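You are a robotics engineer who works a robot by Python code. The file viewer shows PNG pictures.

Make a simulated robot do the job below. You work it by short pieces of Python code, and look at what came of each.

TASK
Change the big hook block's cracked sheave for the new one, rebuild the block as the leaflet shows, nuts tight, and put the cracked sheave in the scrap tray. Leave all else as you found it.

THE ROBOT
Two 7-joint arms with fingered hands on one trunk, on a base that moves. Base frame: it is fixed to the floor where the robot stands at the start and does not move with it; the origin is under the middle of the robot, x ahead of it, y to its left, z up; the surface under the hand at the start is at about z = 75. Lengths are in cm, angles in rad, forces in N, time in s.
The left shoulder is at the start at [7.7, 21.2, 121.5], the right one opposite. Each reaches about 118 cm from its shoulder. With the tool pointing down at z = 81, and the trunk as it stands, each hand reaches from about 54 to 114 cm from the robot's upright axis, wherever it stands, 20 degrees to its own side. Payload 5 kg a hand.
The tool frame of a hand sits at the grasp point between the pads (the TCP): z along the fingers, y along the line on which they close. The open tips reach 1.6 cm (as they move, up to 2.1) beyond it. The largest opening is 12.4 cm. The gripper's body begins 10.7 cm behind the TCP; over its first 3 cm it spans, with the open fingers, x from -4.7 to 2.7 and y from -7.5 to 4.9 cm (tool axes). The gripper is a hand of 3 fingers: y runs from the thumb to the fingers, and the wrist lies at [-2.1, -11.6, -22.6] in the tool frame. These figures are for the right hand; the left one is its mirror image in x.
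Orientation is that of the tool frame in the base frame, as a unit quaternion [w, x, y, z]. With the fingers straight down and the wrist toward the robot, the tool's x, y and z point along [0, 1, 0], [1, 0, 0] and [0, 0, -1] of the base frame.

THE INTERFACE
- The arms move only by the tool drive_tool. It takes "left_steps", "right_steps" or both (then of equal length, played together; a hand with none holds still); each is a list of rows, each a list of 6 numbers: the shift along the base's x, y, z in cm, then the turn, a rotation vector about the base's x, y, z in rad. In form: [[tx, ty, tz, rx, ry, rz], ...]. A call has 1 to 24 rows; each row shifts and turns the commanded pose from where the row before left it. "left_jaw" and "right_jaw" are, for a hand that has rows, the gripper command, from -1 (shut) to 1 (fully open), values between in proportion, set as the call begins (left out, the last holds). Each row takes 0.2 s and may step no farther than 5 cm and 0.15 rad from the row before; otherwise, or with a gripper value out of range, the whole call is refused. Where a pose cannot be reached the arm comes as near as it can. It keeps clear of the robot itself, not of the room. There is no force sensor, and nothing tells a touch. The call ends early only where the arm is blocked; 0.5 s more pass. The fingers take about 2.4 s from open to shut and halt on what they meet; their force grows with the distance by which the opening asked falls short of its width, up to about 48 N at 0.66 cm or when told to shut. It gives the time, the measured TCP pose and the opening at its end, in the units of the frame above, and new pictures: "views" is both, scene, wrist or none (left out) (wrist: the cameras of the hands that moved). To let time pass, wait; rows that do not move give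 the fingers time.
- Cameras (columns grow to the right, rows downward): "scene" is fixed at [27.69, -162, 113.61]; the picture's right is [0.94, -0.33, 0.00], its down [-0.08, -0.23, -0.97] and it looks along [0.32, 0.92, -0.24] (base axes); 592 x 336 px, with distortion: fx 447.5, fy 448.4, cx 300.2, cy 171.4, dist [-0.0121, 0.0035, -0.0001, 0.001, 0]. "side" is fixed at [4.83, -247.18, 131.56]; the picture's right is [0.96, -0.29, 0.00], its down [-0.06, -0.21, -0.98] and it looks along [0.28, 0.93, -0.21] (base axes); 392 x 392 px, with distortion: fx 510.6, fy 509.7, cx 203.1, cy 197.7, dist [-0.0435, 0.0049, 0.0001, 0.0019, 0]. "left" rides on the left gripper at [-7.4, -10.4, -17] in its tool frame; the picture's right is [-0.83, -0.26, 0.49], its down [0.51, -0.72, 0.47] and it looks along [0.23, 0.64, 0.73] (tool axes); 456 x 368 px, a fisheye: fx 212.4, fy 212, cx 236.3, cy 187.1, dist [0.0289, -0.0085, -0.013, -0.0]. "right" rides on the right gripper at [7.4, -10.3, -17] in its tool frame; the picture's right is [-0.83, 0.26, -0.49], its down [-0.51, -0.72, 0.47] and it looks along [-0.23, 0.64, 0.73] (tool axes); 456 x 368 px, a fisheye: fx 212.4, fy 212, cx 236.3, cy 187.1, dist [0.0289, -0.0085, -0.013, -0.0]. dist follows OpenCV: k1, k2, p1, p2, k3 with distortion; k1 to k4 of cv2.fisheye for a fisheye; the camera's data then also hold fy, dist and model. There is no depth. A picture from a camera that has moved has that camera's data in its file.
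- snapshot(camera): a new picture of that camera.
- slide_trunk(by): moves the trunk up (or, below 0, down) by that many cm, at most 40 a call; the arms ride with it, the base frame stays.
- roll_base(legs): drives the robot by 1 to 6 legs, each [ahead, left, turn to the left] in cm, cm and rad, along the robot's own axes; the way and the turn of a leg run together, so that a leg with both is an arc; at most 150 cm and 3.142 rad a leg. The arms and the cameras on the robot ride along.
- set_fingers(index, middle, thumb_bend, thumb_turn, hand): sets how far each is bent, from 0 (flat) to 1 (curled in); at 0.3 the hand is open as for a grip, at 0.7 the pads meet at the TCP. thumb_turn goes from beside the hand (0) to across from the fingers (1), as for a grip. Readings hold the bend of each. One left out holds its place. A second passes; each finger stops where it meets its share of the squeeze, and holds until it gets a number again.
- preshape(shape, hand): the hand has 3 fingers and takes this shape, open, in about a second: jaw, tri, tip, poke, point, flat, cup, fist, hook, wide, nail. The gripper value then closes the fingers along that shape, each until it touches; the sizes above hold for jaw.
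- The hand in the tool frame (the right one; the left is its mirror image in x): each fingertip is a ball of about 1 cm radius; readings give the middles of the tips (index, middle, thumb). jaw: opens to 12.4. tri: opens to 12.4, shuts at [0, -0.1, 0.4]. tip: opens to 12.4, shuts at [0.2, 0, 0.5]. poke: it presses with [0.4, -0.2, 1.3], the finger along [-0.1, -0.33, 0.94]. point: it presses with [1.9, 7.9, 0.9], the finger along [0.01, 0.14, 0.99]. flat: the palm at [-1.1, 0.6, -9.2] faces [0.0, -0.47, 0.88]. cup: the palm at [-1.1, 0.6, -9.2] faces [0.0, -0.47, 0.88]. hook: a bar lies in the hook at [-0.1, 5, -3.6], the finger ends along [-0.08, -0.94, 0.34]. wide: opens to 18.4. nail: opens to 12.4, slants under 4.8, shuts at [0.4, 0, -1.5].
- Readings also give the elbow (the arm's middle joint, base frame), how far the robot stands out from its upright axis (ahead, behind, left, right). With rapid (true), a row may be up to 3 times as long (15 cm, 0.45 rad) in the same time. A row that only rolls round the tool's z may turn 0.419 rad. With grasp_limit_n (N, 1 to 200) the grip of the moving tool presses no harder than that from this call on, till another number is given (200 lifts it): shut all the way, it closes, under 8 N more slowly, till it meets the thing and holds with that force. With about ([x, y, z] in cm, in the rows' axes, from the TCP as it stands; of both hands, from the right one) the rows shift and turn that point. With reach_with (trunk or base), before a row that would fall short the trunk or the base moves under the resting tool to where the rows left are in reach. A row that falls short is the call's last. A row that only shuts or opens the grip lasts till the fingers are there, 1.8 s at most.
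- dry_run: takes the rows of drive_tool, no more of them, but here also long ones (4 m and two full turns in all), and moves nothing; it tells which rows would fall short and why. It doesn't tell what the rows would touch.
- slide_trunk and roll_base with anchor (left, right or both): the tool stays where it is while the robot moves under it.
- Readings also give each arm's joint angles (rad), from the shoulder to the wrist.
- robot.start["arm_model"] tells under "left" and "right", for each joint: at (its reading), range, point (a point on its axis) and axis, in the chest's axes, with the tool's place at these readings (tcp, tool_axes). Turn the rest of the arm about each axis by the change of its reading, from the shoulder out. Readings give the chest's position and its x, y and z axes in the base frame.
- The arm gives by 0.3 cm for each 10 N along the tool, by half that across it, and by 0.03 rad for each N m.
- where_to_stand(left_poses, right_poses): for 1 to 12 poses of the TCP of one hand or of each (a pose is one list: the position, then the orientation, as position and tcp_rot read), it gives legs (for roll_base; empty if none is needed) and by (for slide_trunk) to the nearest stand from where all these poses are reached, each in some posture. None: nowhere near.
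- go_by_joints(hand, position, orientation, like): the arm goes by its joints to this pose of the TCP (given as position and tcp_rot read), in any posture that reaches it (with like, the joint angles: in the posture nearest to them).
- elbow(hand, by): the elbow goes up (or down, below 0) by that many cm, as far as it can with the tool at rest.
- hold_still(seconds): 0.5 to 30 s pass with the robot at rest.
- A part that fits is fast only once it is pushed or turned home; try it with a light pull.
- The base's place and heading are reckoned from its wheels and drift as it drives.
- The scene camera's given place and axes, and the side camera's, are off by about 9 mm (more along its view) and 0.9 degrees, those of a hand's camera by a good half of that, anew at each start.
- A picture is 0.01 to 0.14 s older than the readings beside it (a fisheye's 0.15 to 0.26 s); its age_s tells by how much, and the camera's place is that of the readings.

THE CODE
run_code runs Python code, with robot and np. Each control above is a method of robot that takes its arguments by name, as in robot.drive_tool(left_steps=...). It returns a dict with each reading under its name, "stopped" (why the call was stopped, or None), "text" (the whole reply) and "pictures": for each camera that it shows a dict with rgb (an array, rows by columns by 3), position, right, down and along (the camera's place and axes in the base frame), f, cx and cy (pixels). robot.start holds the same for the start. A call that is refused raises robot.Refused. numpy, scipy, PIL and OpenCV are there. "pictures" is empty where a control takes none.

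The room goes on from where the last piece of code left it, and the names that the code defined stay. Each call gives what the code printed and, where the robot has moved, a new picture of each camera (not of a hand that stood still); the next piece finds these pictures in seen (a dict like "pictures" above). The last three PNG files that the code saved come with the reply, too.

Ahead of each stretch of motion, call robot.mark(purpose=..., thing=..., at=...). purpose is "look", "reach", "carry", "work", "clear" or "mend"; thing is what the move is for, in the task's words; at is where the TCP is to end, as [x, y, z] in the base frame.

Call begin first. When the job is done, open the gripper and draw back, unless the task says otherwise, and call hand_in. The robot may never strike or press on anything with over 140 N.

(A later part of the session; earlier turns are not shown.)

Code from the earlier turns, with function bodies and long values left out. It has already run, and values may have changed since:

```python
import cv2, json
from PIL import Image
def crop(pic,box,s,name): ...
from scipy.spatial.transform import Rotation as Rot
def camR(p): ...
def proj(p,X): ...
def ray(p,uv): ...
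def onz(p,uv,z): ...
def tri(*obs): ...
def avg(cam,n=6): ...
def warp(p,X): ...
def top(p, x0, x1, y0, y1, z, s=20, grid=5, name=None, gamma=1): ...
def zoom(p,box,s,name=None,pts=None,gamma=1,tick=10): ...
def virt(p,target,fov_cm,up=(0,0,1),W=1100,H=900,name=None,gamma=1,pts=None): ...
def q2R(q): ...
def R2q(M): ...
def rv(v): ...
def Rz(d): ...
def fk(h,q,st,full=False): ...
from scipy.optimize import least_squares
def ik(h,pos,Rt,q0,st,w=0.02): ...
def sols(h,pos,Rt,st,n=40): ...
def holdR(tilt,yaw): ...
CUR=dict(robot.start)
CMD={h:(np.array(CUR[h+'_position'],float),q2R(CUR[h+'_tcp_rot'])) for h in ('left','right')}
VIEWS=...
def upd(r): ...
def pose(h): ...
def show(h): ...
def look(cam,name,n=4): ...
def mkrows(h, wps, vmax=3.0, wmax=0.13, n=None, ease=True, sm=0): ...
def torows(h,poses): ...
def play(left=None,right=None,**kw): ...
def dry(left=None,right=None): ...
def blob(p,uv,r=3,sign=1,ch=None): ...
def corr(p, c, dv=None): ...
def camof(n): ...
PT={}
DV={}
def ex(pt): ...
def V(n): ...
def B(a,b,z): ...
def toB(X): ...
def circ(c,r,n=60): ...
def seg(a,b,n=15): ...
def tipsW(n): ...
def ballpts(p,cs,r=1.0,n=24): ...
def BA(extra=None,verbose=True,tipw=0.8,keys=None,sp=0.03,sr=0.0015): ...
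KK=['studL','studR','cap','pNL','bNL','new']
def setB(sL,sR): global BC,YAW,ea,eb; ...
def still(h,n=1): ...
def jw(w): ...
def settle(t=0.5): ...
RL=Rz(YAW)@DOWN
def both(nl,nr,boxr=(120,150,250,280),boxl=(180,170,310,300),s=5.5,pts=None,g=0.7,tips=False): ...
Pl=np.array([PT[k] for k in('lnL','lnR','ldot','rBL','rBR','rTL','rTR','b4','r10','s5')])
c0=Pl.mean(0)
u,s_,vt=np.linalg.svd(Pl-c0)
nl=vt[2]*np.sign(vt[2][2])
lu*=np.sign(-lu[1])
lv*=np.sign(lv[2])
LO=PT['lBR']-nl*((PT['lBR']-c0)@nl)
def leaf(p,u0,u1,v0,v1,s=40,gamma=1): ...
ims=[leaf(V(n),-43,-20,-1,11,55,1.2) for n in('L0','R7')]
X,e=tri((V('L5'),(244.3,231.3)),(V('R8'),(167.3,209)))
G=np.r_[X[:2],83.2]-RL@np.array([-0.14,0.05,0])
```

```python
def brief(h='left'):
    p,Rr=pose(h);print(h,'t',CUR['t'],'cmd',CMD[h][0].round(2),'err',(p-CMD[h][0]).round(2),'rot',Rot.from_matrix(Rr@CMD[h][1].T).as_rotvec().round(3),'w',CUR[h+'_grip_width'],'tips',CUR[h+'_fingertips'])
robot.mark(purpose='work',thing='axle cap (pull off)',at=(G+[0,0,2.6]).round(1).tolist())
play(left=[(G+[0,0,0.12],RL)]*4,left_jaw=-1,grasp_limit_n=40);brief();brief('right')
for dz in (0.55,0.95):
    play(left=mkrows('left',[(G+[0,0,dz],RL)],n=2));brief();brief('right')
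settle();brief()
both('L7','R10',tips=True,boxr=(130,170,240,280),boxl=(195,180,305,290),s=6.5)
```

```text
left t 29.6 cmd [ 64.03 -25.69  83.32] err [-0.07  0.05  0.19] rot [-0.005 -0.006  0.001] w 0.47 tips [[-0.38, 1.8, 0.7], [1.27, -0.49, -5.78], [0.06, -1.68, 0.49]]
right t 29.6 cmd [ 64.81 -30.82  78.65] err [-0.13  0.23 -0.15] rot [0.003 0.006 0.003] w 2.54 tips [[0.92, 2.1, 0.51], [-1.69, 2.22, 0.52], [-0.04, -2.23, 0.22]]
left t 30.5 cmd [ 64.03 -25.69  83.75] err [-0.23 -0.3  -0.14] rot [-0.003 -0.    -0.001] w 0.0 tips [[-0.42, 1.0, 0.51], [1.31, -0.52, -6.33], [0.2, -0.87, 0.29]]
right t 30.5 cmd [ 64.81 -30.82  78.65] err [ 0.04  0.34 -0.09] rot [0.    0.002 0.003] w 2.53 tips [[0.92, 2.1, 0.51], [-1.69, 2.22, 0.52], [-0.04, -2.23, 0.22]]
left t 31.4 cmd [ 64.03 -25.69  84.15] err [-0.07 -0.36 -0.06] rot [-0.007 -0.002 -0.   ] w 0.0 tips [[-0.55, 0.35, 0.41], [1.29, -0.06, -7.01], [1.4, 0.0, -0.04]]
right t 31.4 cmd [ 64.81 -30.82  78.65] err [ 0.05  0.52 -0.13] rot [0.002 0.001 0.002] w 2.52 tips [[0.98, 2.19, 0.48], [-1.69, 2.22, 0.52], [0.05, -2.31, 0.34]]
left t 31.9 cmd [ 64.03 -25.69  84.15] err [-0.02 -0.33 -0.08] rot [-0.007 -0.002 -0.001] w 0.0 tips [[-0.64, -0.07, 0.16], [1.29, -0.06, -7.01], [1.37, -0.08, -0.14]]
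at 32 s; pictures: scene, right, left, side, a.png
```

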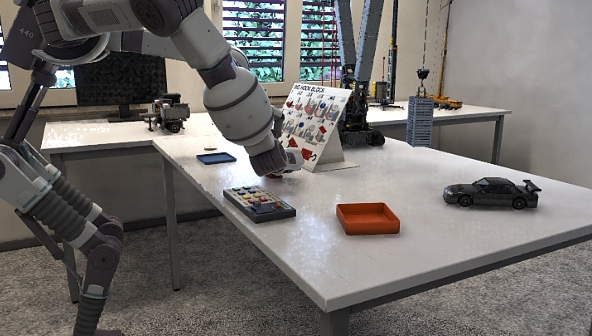

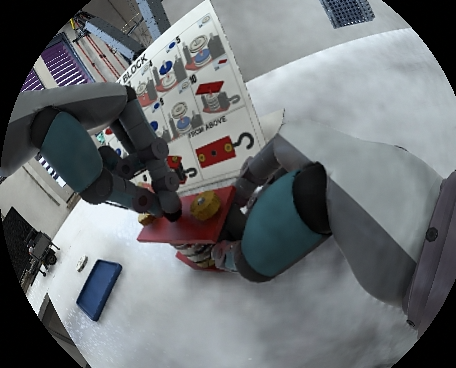

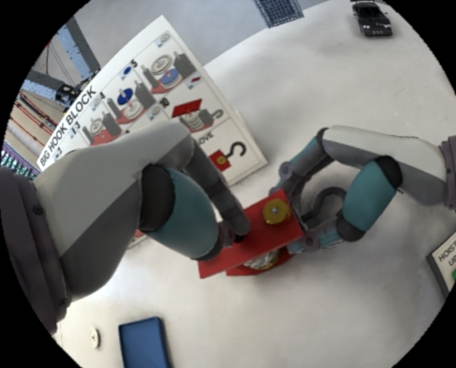

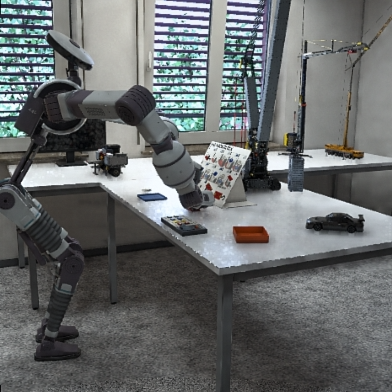

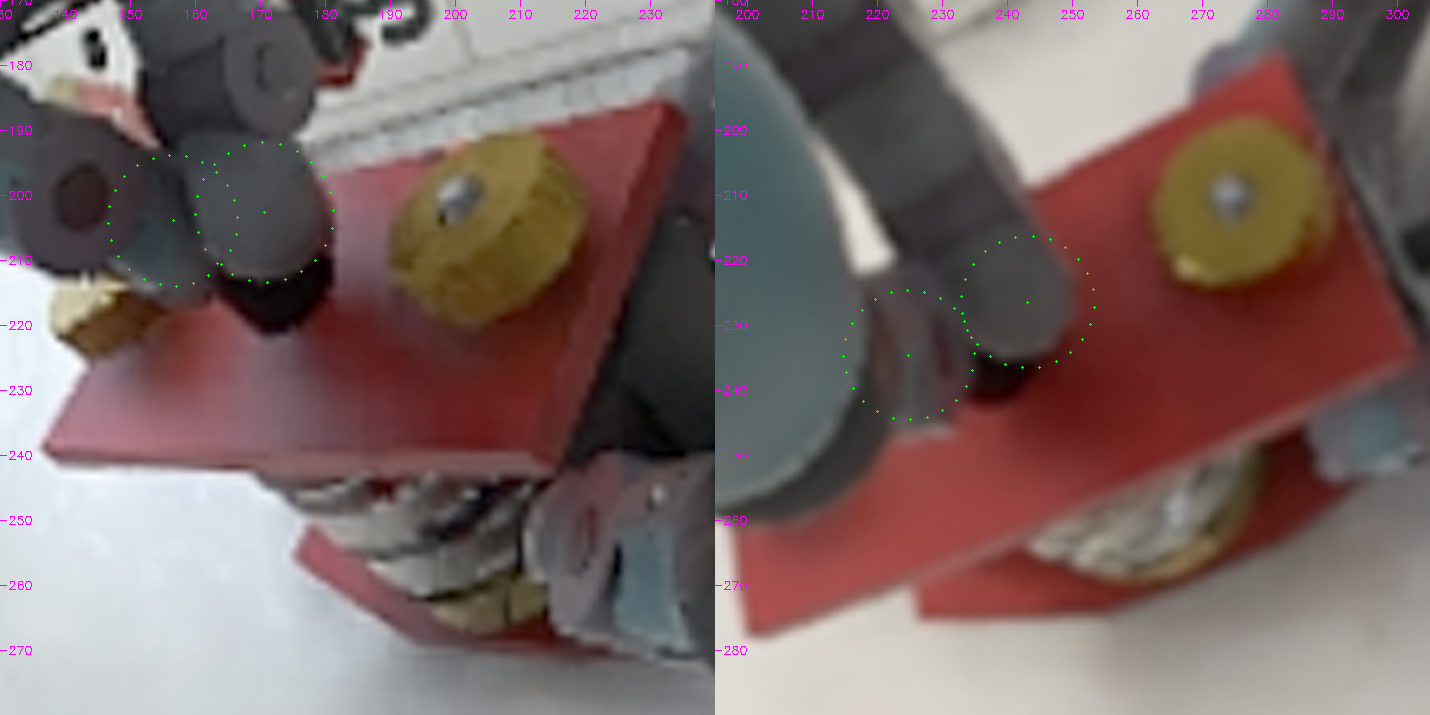

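```python
robot.mark(purpose='mend',thing='axle cap (grip anew after slipping)',at=G.round(1).tolist())
play(left=mkrows('left',[(G+[0,0,2.0],RL)],n=4),left_jaw=jw(3.0));brief();brief('right')
upd(robot.preshape(shape='nail',hand='left'));brief()
play(left=mkrows('left',[(G+[0,0,1.6],RL)],n=9),left_jaw=jw(2.4));settle();brief();brief('right')
both('L8','R11',tips=True,boxr=(90,140,240,280),boxl=(170,150,310,300),s=5)
```

```text
left t 33.1 cmd [ 64.03 -25.69  85.2 ] err [ 0.02 -0.04 -0.1 ] rot [-0.001 -0.002 -0.   ] w 2.51 tips [[-0.33, 1.8, 0.5], [1.36, -0.36, -5.44], [0.0, -2.61, 0.42]]
right t 33.1 cmd [ 64.81 -30.82  78.65] err [ 0.03  0.2  -0.16] rot [0.    0.002 0.003] w 2.51 tips [[0.98, 2.19, 0.48], [-1.6, 2.1, 0.52], [-0.01, -2.29, 0.34]]
left t 34.0 cmd [ 64.03 -25.69  85.2 ] err [ 0.01 -0.04 -0.11] rot [-0.001 -0.002 -0.   ] w 12.1 tips [[0.01, 6.9, 0.48], [1.31, -0.55, -5.68], [-0.03, -7.15, 0.35]]
left t 38.7 cmd [ 64.03 -25.69  84.8 ] err [ 0.05 -0.05  0.09] rot [-0.001 -0.002 -0.   ] w 2.28 tips [[-0.53, 2.28, -1.4], [1.35, -0.38, -5.7], [-0.27, -2.21, -1.55]]
right t 38.7 cmd [ 64.81 -30.82  78.65] err [ 0.04  0.18 -0.16] rot [0.    0.002 0.003] w 2.54 tips [[0.86, 2.14, 0.37], [-1.61, 2.24, 0.38], [0.07, -2.32, 0.3]]
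at 39 s; pictures: scene, right, left, side, a.png
```

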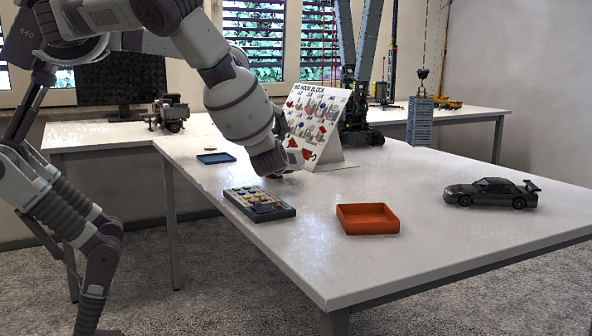

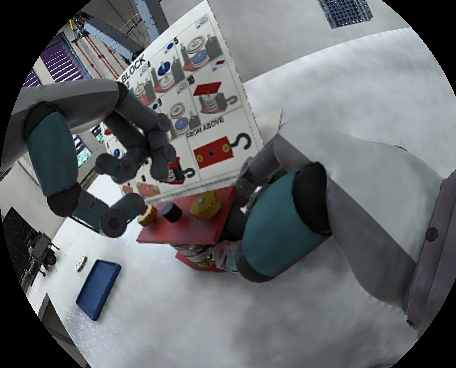

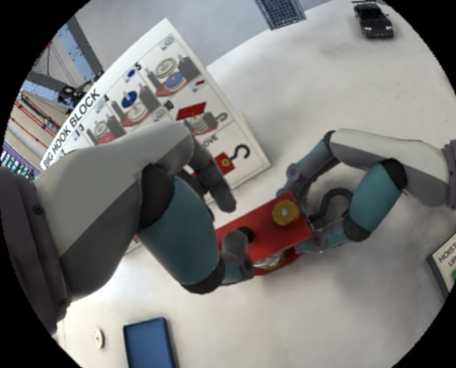

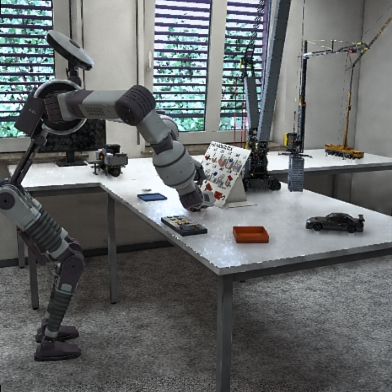

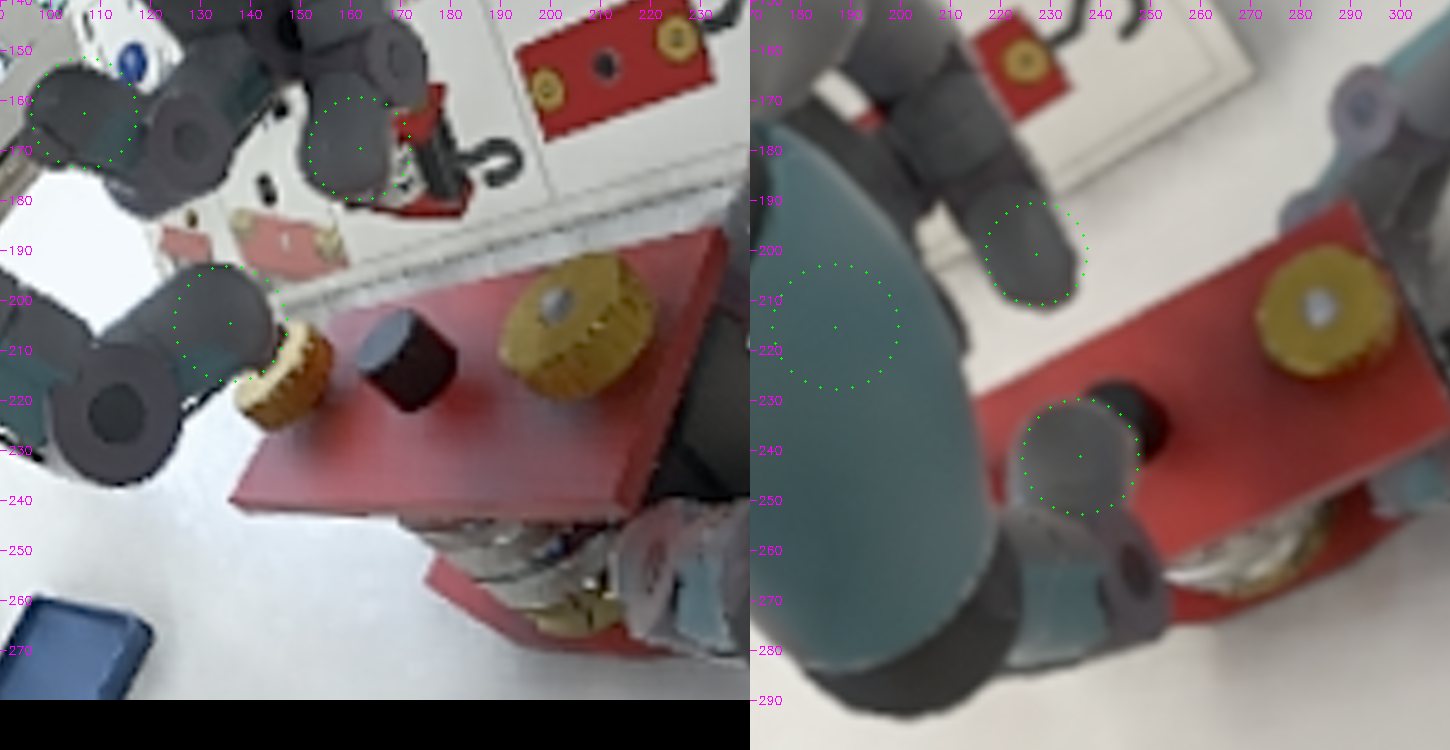

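```python
def edgefit(views,curves,x0,w=2.0,iters=4,ch=None,verbose=False,prior=None):
    # curves(x,view)-> list of (N,3) polylines ; fit image edges along their normals
    x=np.array(x0,float)
    for it in range(iters):
        T=[]
        for p in views:
            im=cv2.GaussianBlur(np.asarray(p['rgb']).astype(np.float32),(0,0),0.6)
            if ch is not None: im=(im@np.array(ch,np.float32))[...,None]
            for ci,c in enumerate(curves(x,p)):
                uv=proj(p,c);tg=np.gradient(uv,axis=0);tg/=np.linalg.norm(tg,axis=1)[:,None]+1e-9;nr=np.stack([-tg[:,1],tg[:,0]],1)
                ts=np.arange(-w-0.5,w+0.51,0.125);S=uv[:,None]+ts[None,:,None]*nr[:,None]
                val=cv2.remap(im,S[...,0].astype(np.float32),S[...,1].astype(np.float32),cv2.INTER_CUBIC).reshape(len(uv),len(ts),-1)
                g=np.linalg.norm(val[:,8:]-val[:,:-8],axis=2);tt=ts[4:-4];k=g.argmax(1);gm=g.max(1)
                ok=(k>0)&(k<len(tt)-1)&(gm>4)
                T.append((p,ci,uv+tt[k][:,None]*nr,nr,ok*np.clip(gm/12,0,1)))
        def f(x):
            res=[];cache={}
            for p,ci,tgt,nr,wt in T:
                if id(p) not in cache: cache[id(p)]=curves(x,p)
                res.append(((proj(p,cache[id(p)][ci])-tgt)*nr).sum(1)*wt)
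            if prior: res.append(np.asarray(prior(x)))
            return np.concatenate(res)
        s=least_squares(f,x,loss='cauchy',f_scale=0.4);x=s.x;w=max(1.2,w*0.7)
    if verbose: print('med res %.2f'%np.median(abs(s.fun[s.fun!=0])),'n',(s.fun!=0).sum())
    return x
def arc(c,r,a0,a1,n=30):
    t=np.radians(np.linspace(a0,a1,n));return np.asarray(c,float)+r*np.stack([np.cos(t),np.sin(t),0*t],1)
def azi(p,c): d=np.asarray(p['position'])-c;return np.degrees(np.arctan2(d[1],d[0]))
def cyl(p,c,r,z0,z1,n=24,full=True):
    a=azi(p,np.r_[c[:2],z1]);out=[arc(np.r_[c[:2],z1],r,a+90,a+270,n),arc(np.r_[c[:2],z0],r,a-80,a+80,n)]
    if full: out.append(arc(np.r_[c[:2],z1],r,a-80,a+80,n))
    for s in(87,-87):
        q=arc(np.r_[c[:2],0],r,a+s,a+s,1)[0];out.append(seg(q+[0,0,z0+0.15*(z1-z0)],q+[0,0,z1-0.15*(z1-z0)],8))
    return out
for vs in(['R8','L5'],['R7','L4']):
    x=edgefit([V(n) for n in vs],lambda x,p:cyl(p,x,x[2],x[3],x[4]),[64.05,-25.8,0.75,81.85,83.3],verbose=True);print('cap',x.round(2))
    y=edgefit([V(n) for n in vs],lambda x,p:cyl(p,x,x[2],x[3],x[4]),[64.85,-30.6,1.3,82.2,83.15],verbose=True);print('nutR',y.round(2))
for n in('R8','R11'):
    print(n,edgefit([V(n)],lambda q,p:cyl(p,q,x[2],x[3],x[4]),x[:2]).round(2),edgefit([V(n)],lambda q,p:cyl(p,q,y[2],y[3],y[4]),y[:2]).round(2))
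for n in('L5','L8'): print(n,edgefit([V(n)],lambda q,p:cyl(p,q,y[2],y[3],y[4]),y[:2]).round(2))
r=V('R7');l=V('L4')
Image.fromarray(np.hstack([zoom(r,(155,180,230,230),10,gamma=0.6,pts=np.vstack(cyl(r,x,*x[2:])+cyl(r,y,*y[2:]))),zoom(l,(235,195,310,245),10,gamma=0.6,pts=np.vstack(cyl(l,x,*x[2:])+cyl(l,y,*y[2:])))])).save('a.png')
```

```text
med res 0.19 n 162
cap [ 64.09 -25.78   0.79  81.96  83.33]
med res 0.21 n 139
nutR [ 64.81 -30.63   1.33  82.38  83.22]
med res 0.24 n 156
cap [ 64.16 -25.86   0.81  81.98  83.34]
med res 0.18 n 148
nutR [ 64.88 -30.69   1.32  82.38  83.24]
R8 [ 64.11 -25.81] [ 64.82 -30.64]
R11 [ 64.06 -25.46] [ 64.66 -30.37]
L5 [ 64.78 -30.63]
L8 [ 64.65 -30.4 ]
at 39 s; pictures: a.png
```

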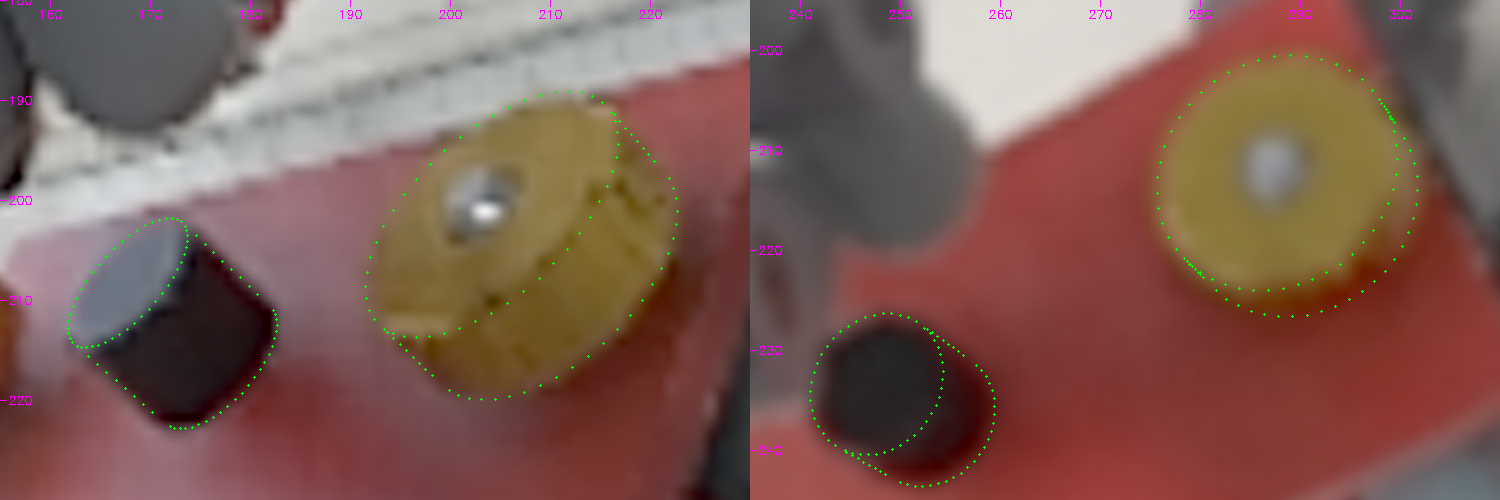

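```python
capc=np.array([64.06,-25.48,83.33])
G=np.r_[capc[:2],81.35]-RL@np.array([-0.35,0.03,0])
play(left=mkrows('left',[(G,RL)],vmax=0.9));settle();brief();brief('right')
both('L9','R12',tips=True,boxr=(120,170,220,260),boxl=(195,180,285,270),s=7.5)
print(tipsW('L9').round(2))
```

```text
left t 40.8 cmd [ 63.98 -25.14  81.35] err [ 0.12 -0.11 -0.12] rot [-0.001 -0.002 -0.   ] w 2.28 tips [[-0.53, 2.28, -1.4], [1.35, -0.38, -5.7], [-0.27, -2.21, -1.55]]
right t 40.8 cmd [ 64.81 -30.82  78.65] err [ 0.03  0.22 -0.03] rot [ 0.001 -0.     0.002] w 2.57 tips [[0.78, 2.21, 0.34], [-1.52, 2.19, 0.44], [-0.11, -2.15, 0.3]]
[[ 66.43 -25.44  82.63]
 [ 63.52 -23.96  86.93]
 [ 61.95 -25.84  82.78]]
at 41 s; pictures: scene, left, side, a.png
```

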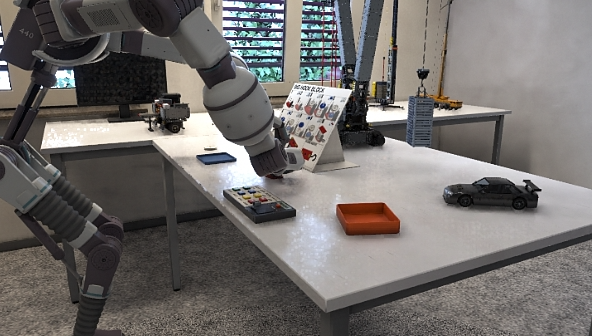

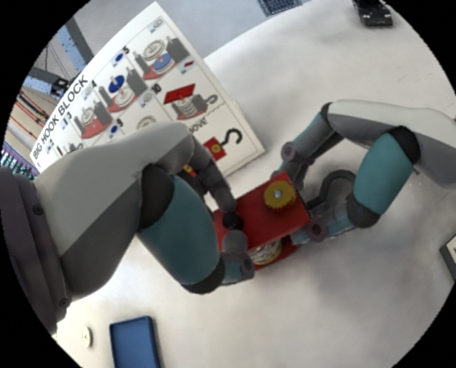

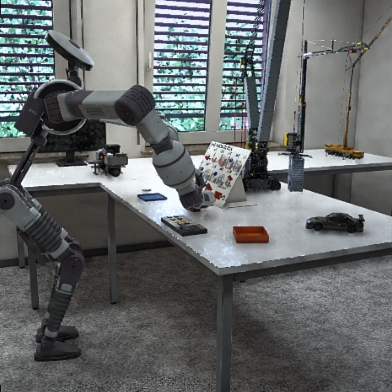

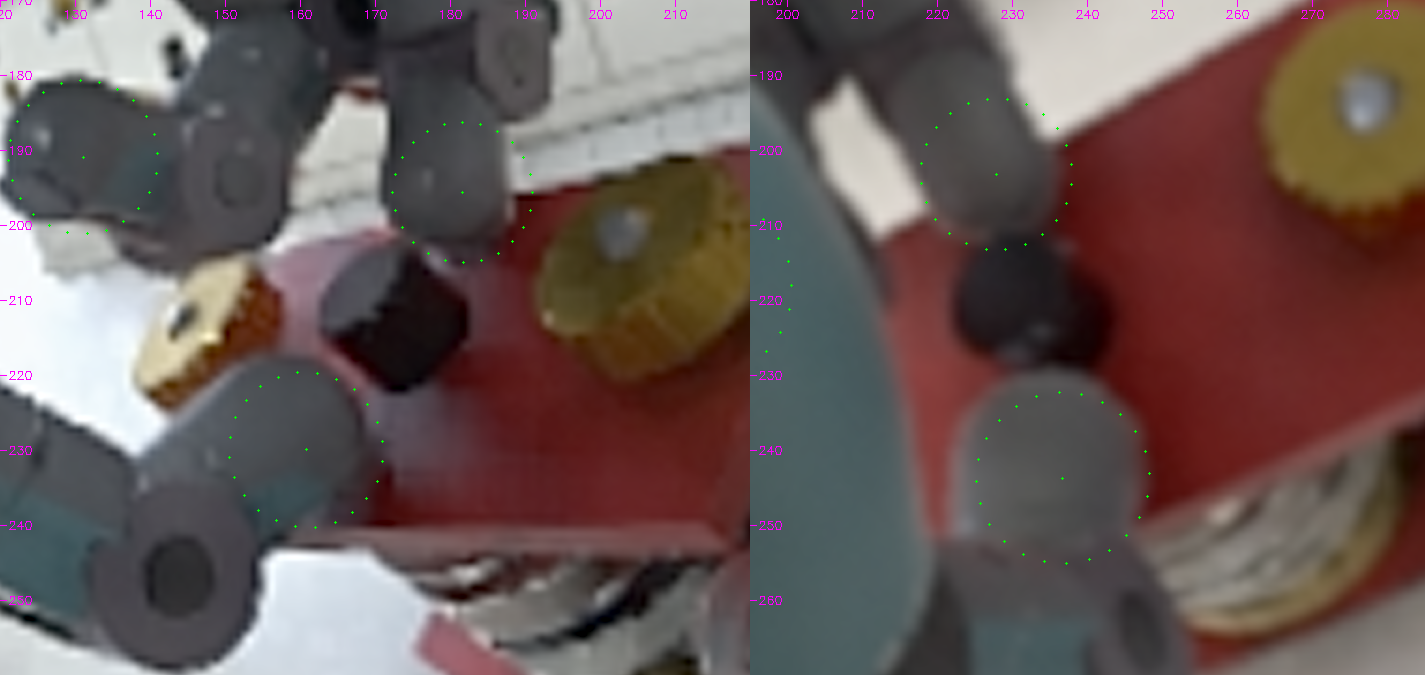

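```python
for h in 'LR':
    ref=None
    for n,v in VIEWS.items():
        if n[0]==h:
            o=v['tR'].T@(np.asarray(v['position'])-v['tp']);M=v['tR'].T@camR(v).T
            if ref is None: ref=M
            print(n,o.round(2),Rot.from_matrix(M@ref.T).as_rotvec().round(4),v['tp'],v['age_s'])
```

```text
L0 [ -7.64 -10.33 -17.04] [0. 0. 0.] [71.03 -2.57 90.73] 0.219
L1 [ -7.33 -10.45 -17.2 ] [-0.0003 -0.0007  0.0004] [ 63.27 -24.51  92.  ] 0.233
L1b [ -7.29 -10.45 -17.22] [-0.     -0.0027  0.0011] [ 63.26 -24.51  92.  ] 0.227
L1c [ -7.28 -10.45 -17.21] [-0.0001 -0.0027  0.0012] [ 63.24 -24.53  92.02] 0.246
L1d [ -7.29 -10.45 -17.21] [ 0.0001 -0.0027  0.001 ] [ 63.26 -24.52  92.  ] 0.222
L2 [ -7.49 -10.29 -16.91] [0.002  0.0021 0.0006] [ 63.92 -25.67  86.33] 0.244
L3 [ -7.3  -10.33 -17.07] [ 0.0014 -0.0002  0.0013] [ 63.84 -25.63  83.57] 0.233
L4 [ -7.58 -10.34 -17.18] [0.0028 0.0007 0.0004] [ 63.82 -25.62  85.92] 0.237
L5 [ -7.37 -10.33 -16.93] [ 0.0019  0.0008 -0.0005] [ 63.94 -25.67  85.06] 0.22
L6 [ -7.49 -10.17 -17.07] [0.004  0.0041 0.0012] [ 63.94 -25.68  83.49] 0.217
L7 [ -7.33 -10.38 -17.2 ] [0.0019 0.0031 0.0018] [ 64.01 -26.02  84.07] 0.221
L8 [ -7.28 -10.41 -17.03] [0.0025 0.0012 0.001 ] [ 64.08 -25.74  84.89] 0.225
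L9 [ -7.39 -10.3  -17.25] [0.0019 0.0009 0.0007] [ 64.1  -25.25  81.23] 0.233
R0 [  7.45 -10.32 -17.13] [0. 0. 0.] [ 44.14 -53.46  89.34] 0.208
R1 [  7.58 -10.4  -16.99] [0.0002 0.0011 0.0037] [ 56.02 -49.18  89.01] 0.188
R2 [  7.46 -10.43 -17.16] [0.0001 0.0019 0.003 ] [ 65.16 -36.14  81.33] 0.215
R3 [  7.54 -10.43 -16.95] [ 0.0001 -0.0001  0.0014] [ 64.81 -30.74  78.63] 0.201
R4 [  7.48 -10.18 -17.08] [-0.0009  0.0026  0.0019] [ 64.7  -30.67  78.56] 0.211
R5 [  7.47 -10.17 -17.09] [-0.0003  0.0025  0.0019] [ 64.71 -30.67  78.57] 0.2
R6 [  7.44 -10.29 -16.94] [ 0.0001  0.0002 -0.0004] [ 64.67 -30.7   78.57] 0.188
R7 [  7.55 -10.22 -17.02] [-0.0012  0.001   0.0024] [ 64.77 -30.73  78.49] 0.192
R8 [  7.52 -10.21 -17.04] [-0.0009  0.003   0.0034] [ 64.76 -30.74  78.48] 0.209
R9 [  7.47 -10.35 -17.09] [-0.0006 -0.0016  0.0032] [ 64.73 -30.72  78.52] 0.206
R10 [  7.5  -10.51 -16.93] [-0.0004  0.0005  0.0026] [ 64.84 -30.31  78.51] 0.21
R11 [  7.59 -10.51 -17.  ] [-0.0016  0.0032  0.004 ] [ 64.85 -30.64  78.49] 0.213
R12 [  7.38 -10.31 -17.16] [0.0012 0.0038 0.0014] [ 64.84 -30.6   78.62] 0.188
at 41 s; pictures: none, as the robot has not moved
```

```python
MOUNT={}
for h,H in(('left','L'),('right','R')):
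    vs=[v for n,v in VIEWS.items() if n[0]==H and n not in('L1b','L1c','L1d','R5')]
    o=np.mean([v['tR'].T@(np.asarray(v['position'])-v['tp']) for v in vs],0)
    M=Rot.from_matrix([v['tR'].T@camR(v).T for v in vs]).mean().as_matrix();MOUNT[h]=(o,M);print(h,o.round(2))
def fuse(v):
    if v.get('fused') or 'hand' not in v: return v
    o,M=MOUNT[v['hand']];R2_=camR(v).T@M.T;p2=np.asarray(v['position'])-R2_@o
    Rm=Rot.from_matrix([v['tR'],R2_]).mean().as_matrix();pm=0.55*v['tp']+0.45*p2
    v['tp'],v['tR']=pm,Rm;Mc=Rm@M
    v.update(position=pm+Rm@o,right=Mc[:,0],down=Mc[:,1],along=Mc[:,2],fused=True);return v
for v in VIEWS.values(): fuse(v)
_look=look
def look(cam,name,n=4): 
    DV.pop(name,None);return fuse(_look(cam,name,n))
BA(ex,keys=KK+['pFR'],sp=0.06,sr=0.0015)
def tool(n,X): v=VIEWS[n];d=DV.get(n,np.zeros(6));return ((rv(d[3:])@v['tR']).T@(np.asarray(X)-v['tp']-d[:3])).round(2)
for n in('L9','R12'):
    q=edgefit([V(n)],lambda q,p:cyl(p,q,0.8,81.97,83.33),[64.06,-25.47],verbose=True);q2=edgefit([V(n)],lambda q,p:cyl(p,q,1.33,82.38,83.23),[64.66,-30.38]);print(n,q.round(2),q2.round(2),tool('L9',np.r_[q,83.33]))
l=V('L9');r=V('R12')
Image.fromarray(np.hstack([zoom(r,(120,170,220,260),7.5,gamma=0.7,pts=ballpts(r,tipsW('L9'))),zoom(l,(195,180,285,270),7.5,gamma=0.7,pts=ballpts(l,tipsW('L9')))])).save('a.png')
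```

```text
left [ -7.42 -10.33 -17.09]
right [  7.5  -10.34 -17.04]
L0 rms 0.35 {'cap': [1.4, -0.1], 'lnR': [0.0, 1.0]} [ 0.031 -0.03  -0.027  0.001 -0.     0.001]
R0 rms 0.24 {} [-0.02   0.005  0.025  0.001 -0.     0.001]
L1 rms 0.17 {} [-0.018 -0.081 -0.036 -0.002 -0.    -0.002]
R1 rms 0.26 {'pNR': [-0.8, -0.8]} [ 0.054  0.047 -0.014  0.     0.001  0.   ]
C0 rms 0.41 {'studR': [-0.5, 1.0], 'pNR': [-1.3, 0.6]} 
D0 rms 0.49 {'pNL': [-1.2, -0.3], 'pFR': [0.8, 0.4]} 
R2 rms 0.16 {} [ 0.088 -0.099  0.018 -0.001  0.002 -0.   ]
L1b rms 0.15 {} [ 0.003  0.001 -0.047  0.001 -0.    -0.001]
L1d rms 0.21 {} [-0.012  0.055  0.01   0.     0.     0.001]
L2 rms 0.23 {} [-0.069  0.087  0.069 -0.     0.     0.001]
R5 rms 0.24 {} [-0.04   0.009  0.011 -0.001 -0.002 -0.   ]
 tip L1b R2 2 [-0.8  0.1]
 tip L1b R2 0 [-0.1  1.3]
 tip L1b R2 1 [-0.3  0.7]
 tip R2 R2 0 [0.5 0.7]
 tip R2 R2 1 [0.3 0. ]
 tip R2 L1b 2 [-0.6 -1.5]
 tip R2 L1b 0 [-0.1  0.1]
 tip L1b L1b 1 [0.3 0.6]
 tip L1b L1b 0 [ 0.1 -0.4]
 tip L2 L2 0 [0.2 0.5]
 tip L2 L2 1 [0.3 0.1]
 tip R5 L2 2 [ 0.3 -1.6]
 tip R5 L2 0 [0.3 0.4]
cost 110.12439015743519
left [-0.17    0.0635  0.2883 -0.0116 -0.0043 -0.0024] sd [0.0732 0.0701 0.0662 0.0025 0.0025 0.002 ]
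right [8.019e-01 1.751e-01 6.536e-01 4.000e-04 5.600e-03 1.030e-02] sd [0.0734 0.0665 0.0794 0.0021 0.0024 0.0019]
bNL [ 61.57 -19.87  75.6 ] [0.06 0.07 0.08]
cap [ 63.95 -25.68  83.22] [0.05 0.05 0.06]
new [51.08 20.6  75.98] [0.12 0.57 0.3 ]
pFR [ 67.85 -31.51  81.77] [0.06 0.05 0.06]
pNL [ 60.3  -20.07  81.74] [0.05 0.07 0.06]
studL [ 63.38 -21.01  83.29] [0.05 0.06 0.06]
studR [ 64.8  -30.54  83.27] [0.05 0.05 0.06]
med res 0.18 n 70
L9 [ 64.14 -25.82] [ 64.76 -30.71] [-0.58 -0.06 -2.03]
med res 0.18 n 82
R12 [ 64.14 -25.8 ] [ 64.76 -30.69] [-0.57 -0.05 -2.03]
at 41 s; pictures: a.png
```

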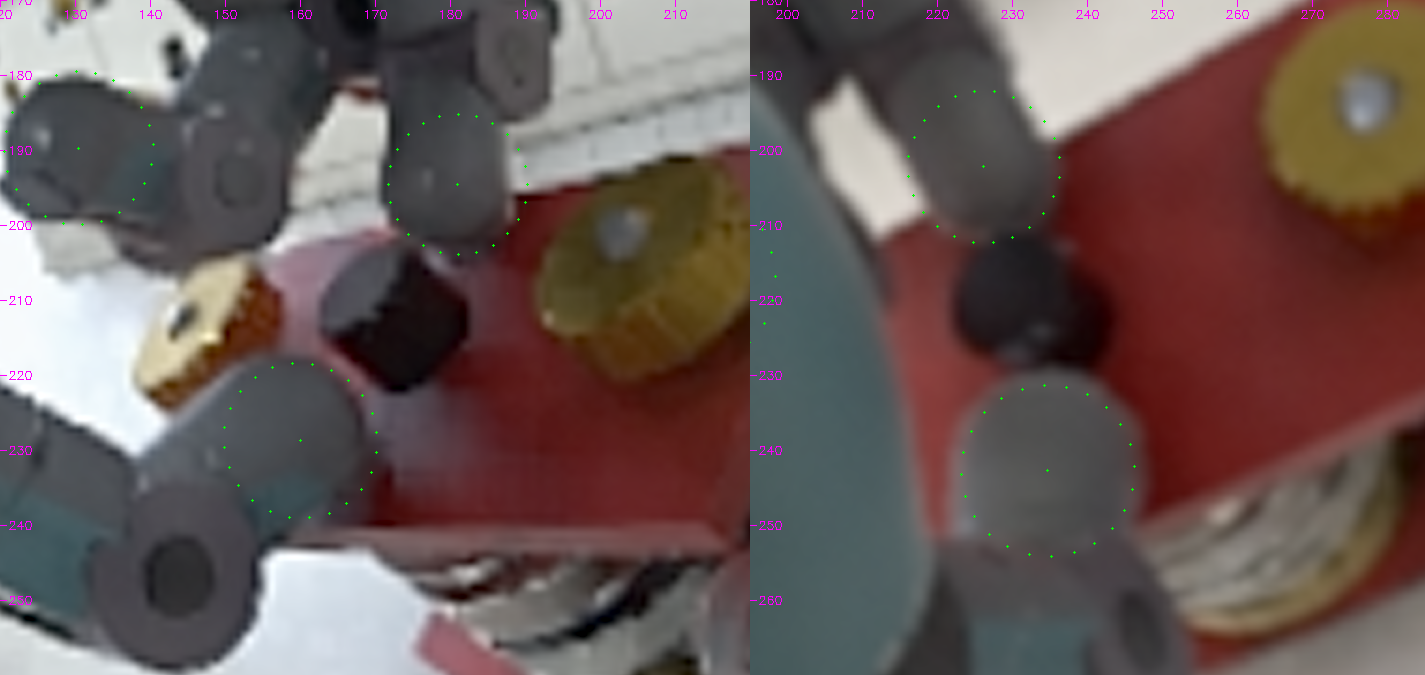

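```python
G=G+RL@np.array([-0.17,-0.03,0])
robot.mark(purpose='work',thing='axle cap (pull off)',at=(G+[0,0,2.6]).round(1).tolist())
play(left=[(G,RL)]*5,left_jaw=-1,grasp_limit_n=14);brief();brief('right')
both('L10','R13',tips=True,boxr=(120,170,220,260),boxl=(195,180,285,270),s=7.5)
```

```text
left t 42.3 cmd [ 63.97 -25.31  81.35] err [ 0.07 -0.06  0.32] rot [-0.002 -0.006  0.001] w 0.8 tips [[-0.6, 1.59, -1.24], [1.22, -0.49, -5.68], [-0.19, -1.71, -1.42]]
right t 42.3 cmd [ 64.81 -30.82  78.65] err [-0.01  0.19 -0.03] rot [ 0.002 -0.     0.005] w 2.56 tips [[0.78, 2.21, 0.34], [-1.52, 2.19, 0.44], [-0.11, -2.15, 0.3]]
at 42 s; pictures: scene, left, side, a.png
```

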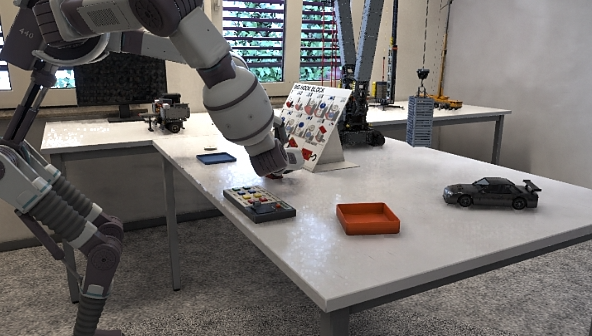

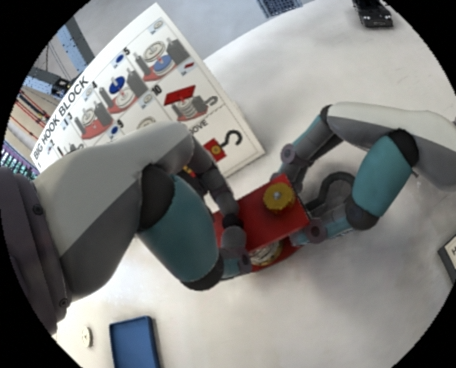

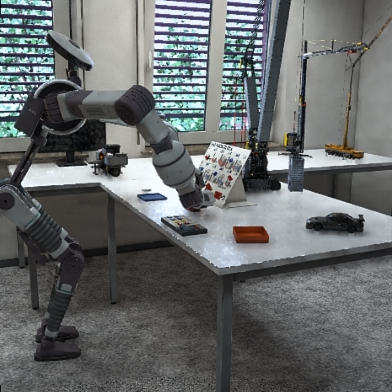

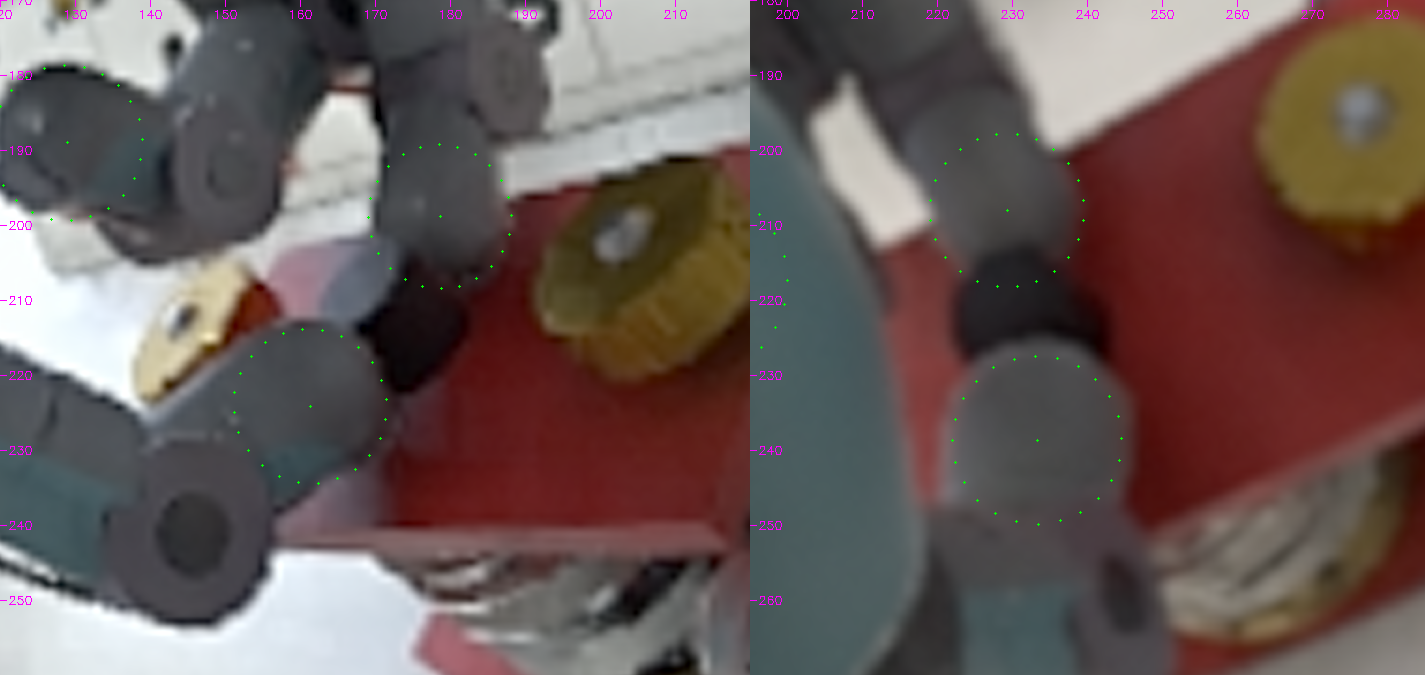

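```python
for dz in (0.6,1.0,1.4):
    play(left=mkrows('left',[(G+[0,0,dz],RL)],n=1));brief();brief('right')
    t=CUR['left_fingertips']
    if t[0][1]-t[2][1]<2.9: break
both('L11','R14',tips=True,boxr=(120,160,240,280),boxl=(195,170,305,290),s=6.3)
```

```text
left t 43.0 cmd [ 63.97 -25.31  81.95] err [ 0.01 -0.08 -0.15] rot [ 0.002 -0.001  0.001] w 0.2 tips [[-0.55, 1.57, -1.0], [1.22, -0.49, -5.68], [-0.17, -1.74, -1.33]]
right t 43.0 cmd [ 64.81 -30.82  78.65] err [-0.01  0.24 -0.02] rot [0.    0.001 0.005] w 2.56 tips [[0.78, 2.21, 0.34], [-1.52, 2.19, 0.44], [-0.12, -2.27, 0.34]]
left t 43.7 cmd [ 63.97 -25.31  82.35] err [ 0.13 -0.15 -0.09] rot [ 0.002 -0.001 -0.001] w 0.27 tips [[-0.49, 1.42, -1.08], [1.19, -0.44, -5.61], [-0.12, -1.59, -1.57]]
right t 43.7 cmd [ 64.81 -30.82  78.65] err [ 0.    0.25 -0.02] rot [0.    0.001 0.005] w 2.56 tips [[0.78, 2.14, 0.4], [-1.52, 2.19, 0.44], [-0.12, -2.27, 0.34]]
left t 44.4 cmd [ 63.97 -25.31  82.75] err [ 0.18 -0.15 -0.24] rot [ 0.002 -0.001  0.001] w 0.01 tips [[-0.49, 1.42, -1.08], [1.22, -0.43, -5.74], [-0.29, -1.57, -1.38]]
right t 44.4 cmd [ 64.81 -30.82  78.65] err [ 0.01  0.25 -0.02] rot [ 0.001 -0.002  0.004] w 2.56 tips [[0.87, 2.22, 0.37], [-1.52, 2.19, 0.44], [-0.12, -2.27, 0.34]]
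at 44 s; pictures: scene, left, side, a.png
```

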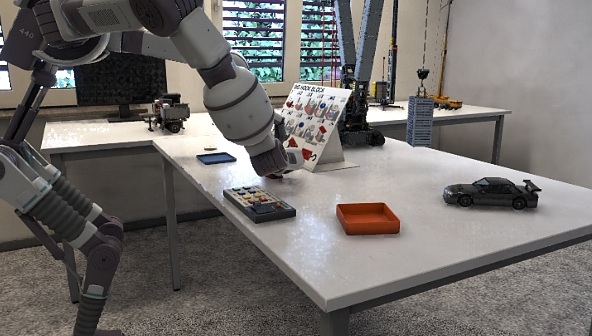

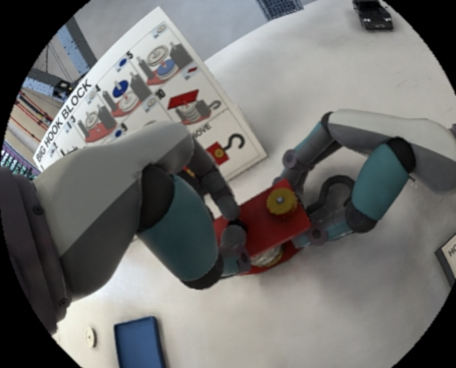

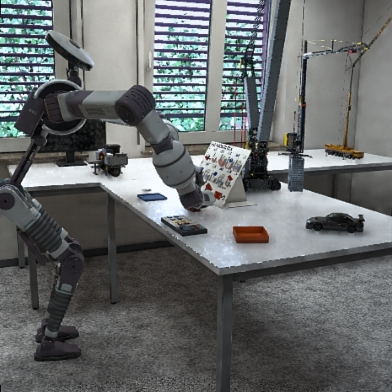

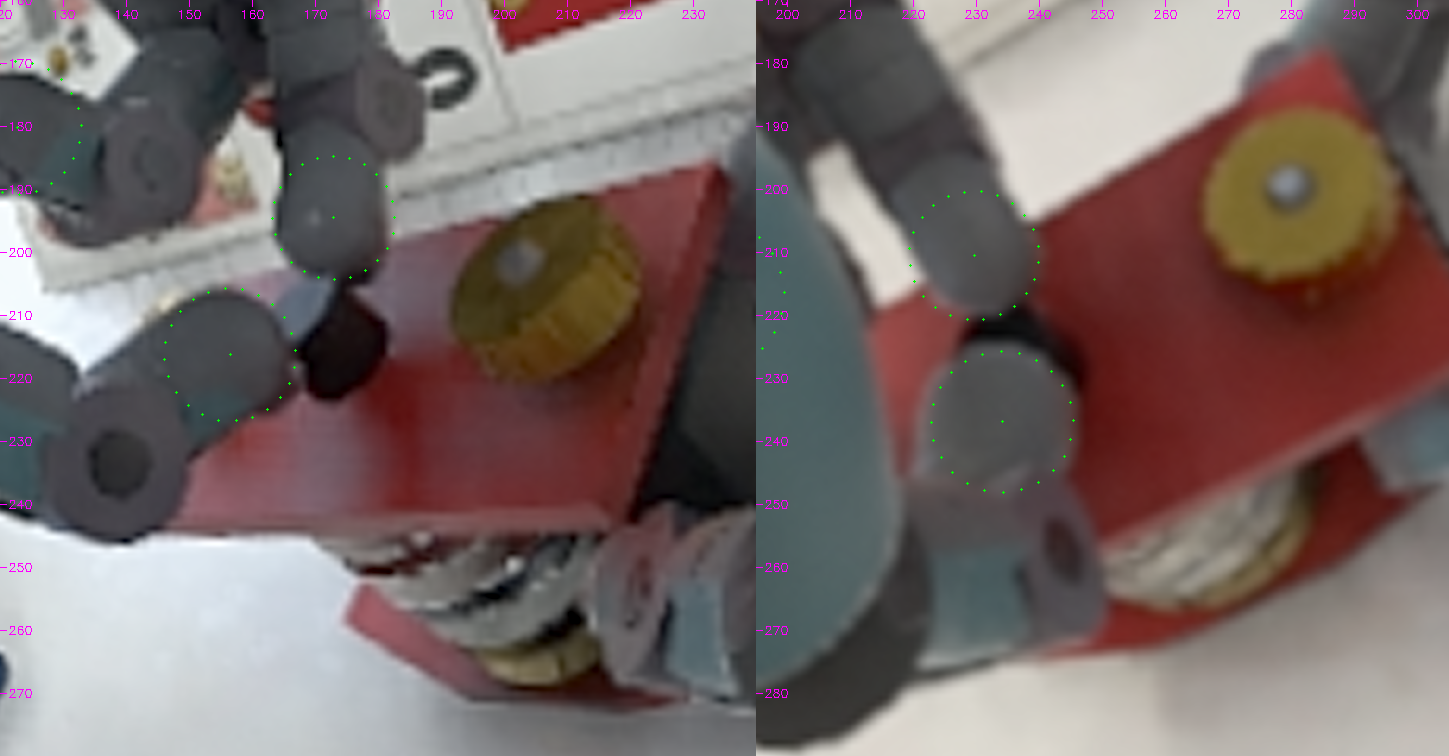

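```python
for i in range(3):
    settle();brief();print(CUR['left_bend'])
both('L12','R15',tips=True,boxr=(120,160,240,280),boxl=(195,170,305,290),s=6.3)
print(tipsW('L11').round(2),tipsW('L12').round(2))
```

```text
left t 44.9 cmd [ 63.97 -25.31  82.75] err [ 0.22 -0.11 -0.21] rot [ 0.002 -0.001  0.001] w 0.01 tips [[-0.62, 1.32, -1.04], [1.22, -0.47, -5.88], [-0.29, -1.57, -1.38]]
[0.73, 0.94, 0.52, 1.0]
left t 45.4 cmd [ 63.97 -25.31  82.75] err [ 0.09 -0.07 -0.17] rot [ 0.    -0.003  0.001] w 0.01 tips [[-0.86, 1.03, -1.29], [1.14, -0.4, -6.52], [-0.22, -1.32, -1.56]]
[0.75, 0.97, 0.53, 1.0]
left t 45.9 cmd [ 63.97 -25.31  82.75] err [ 0.2  -0.15 -0.36] rot [ 0.    -0.003  0.001] w 0.01 tips [[-0.78, 0.79, -1.4], [1.2, -0.29, -7.12], [-0.24, -1.11, -1.56]]
[0.75, 1.0, 0.54, 1.0]
[[ 65.52 -25.69  83.61]
 [ 63.43 -24.27  88.27]
 [ 62.53 -25.93  83.91]] [[ 65.08 -26.08  83.82]
 [ 63.71 -24.27  89.53]
 [ 63.12 -25.82  83.97]]
at 46 s; pictures: scene, side, a.png
```

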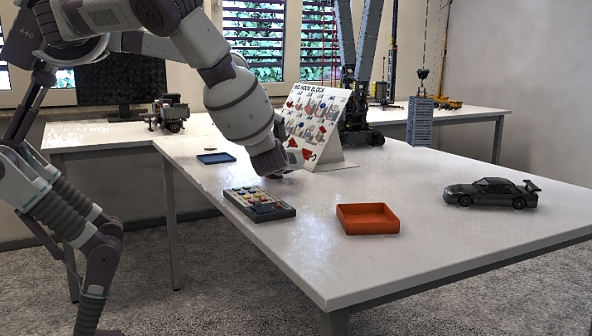

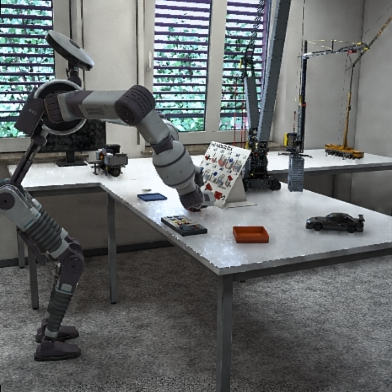

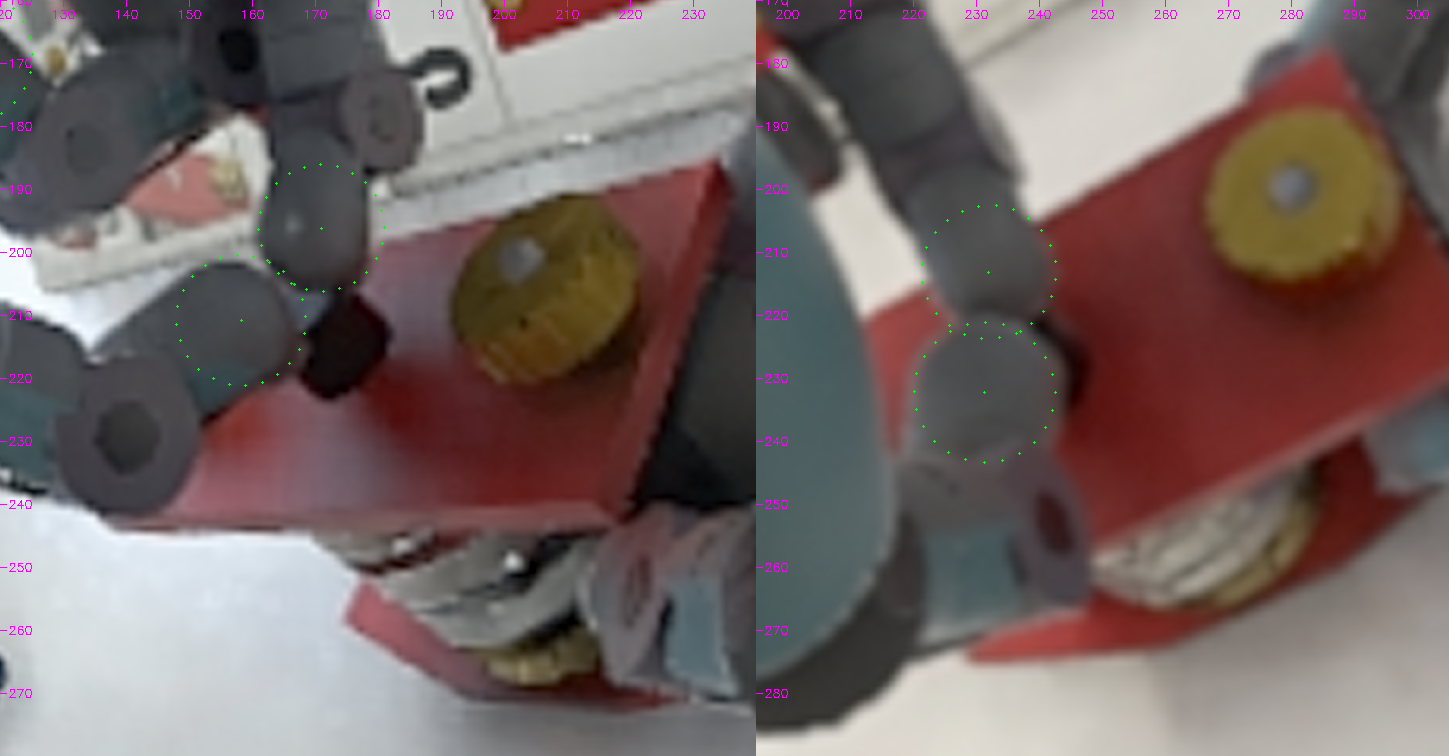

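```python
robot.mark(purpose='mend',thing='axle cap (grip anew after slipping)',at=[64.1,-25.8,83.5])
play(left=mkrows('left',[(np.array([64.1,-25.7,85.4]),RL)],n=3),left_jaw=jw(2.0));brief()
upd(robot.preshape(shape='tri',hand='left'));brief()
play(left=still('left'),left_jaw=jw(2.2),grasp_limit_n=22);settle();brief();brief('right')
both('L13','R16',tips=True,boxr=(120,160,240,280),boxl=(195,170,305,290),s=6.3)
for n in('L13','R16'):
    q=edgefit([V(n)],lambda q,p:cyl(p,q,0.8,81.9,83.27),[64.1,-25.8],verbose=True);q2=edgefit([V(n)],lambda q,p:cyl(p,q,1.33,82.32,83.17),[64.76,-30.6]);print(n,q.round(2),q2.round(2),tool('L13',np.r_[q,83.33]))
```

```text
left t 46.9 cmd [ 64.1 -25.7  85.4] err [-0.04 -0.01 -0.13] rot [ 0.    -0.003 -0.001] w 1.75 tips [[-0.63, 1.79, -1.52], [1.26, -0.31, -5.64], [-0.21, -1.98, -1.68]]
left t 47.8 cmd [ 64.1 -25.7  85.4] err [-0.03  0.   -0.16] rot [ 0.002 -0.001 -0.001] w 11.7 tips [[-1.22, 7.14, 0.42], [1.33, 6.68, 0.65], [0.0, -6.95, 0.31]]
left t 50.9 cmd [ 64.1 -25.7  85.4] err [-0.03  0.   -0.15] rot [ 0.002 -0.001 -0.001] w 2.26 tips [[-1.14, 2.04, 0.48], [1.11, 1.93, 0.5], [-0.03, -2.2, 0.31]]
right t 50.9 cmd [ 64.81 -30.82  78.65] err [ 0.04  0.23 -0.05] rot [ 0.004 -0.002  0.005] w 2.56 tips [[0.87, 2.22, 0.37], [-1.58, 2.24, 0.37], [0.04, -2.17, 0.31]]
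med res 0.34 n 30
L13 [ 63.8  -25.74] [ 64.76 -30.59] [-0.01 -0.25  1.92]
med res 0.30 n 45
R16 [ 64.34 -25.94] [ 64.76 -30.6 ] [-0.28  0.26  1.92]
at 51 s; pictures: scene, left, side, a.png
```

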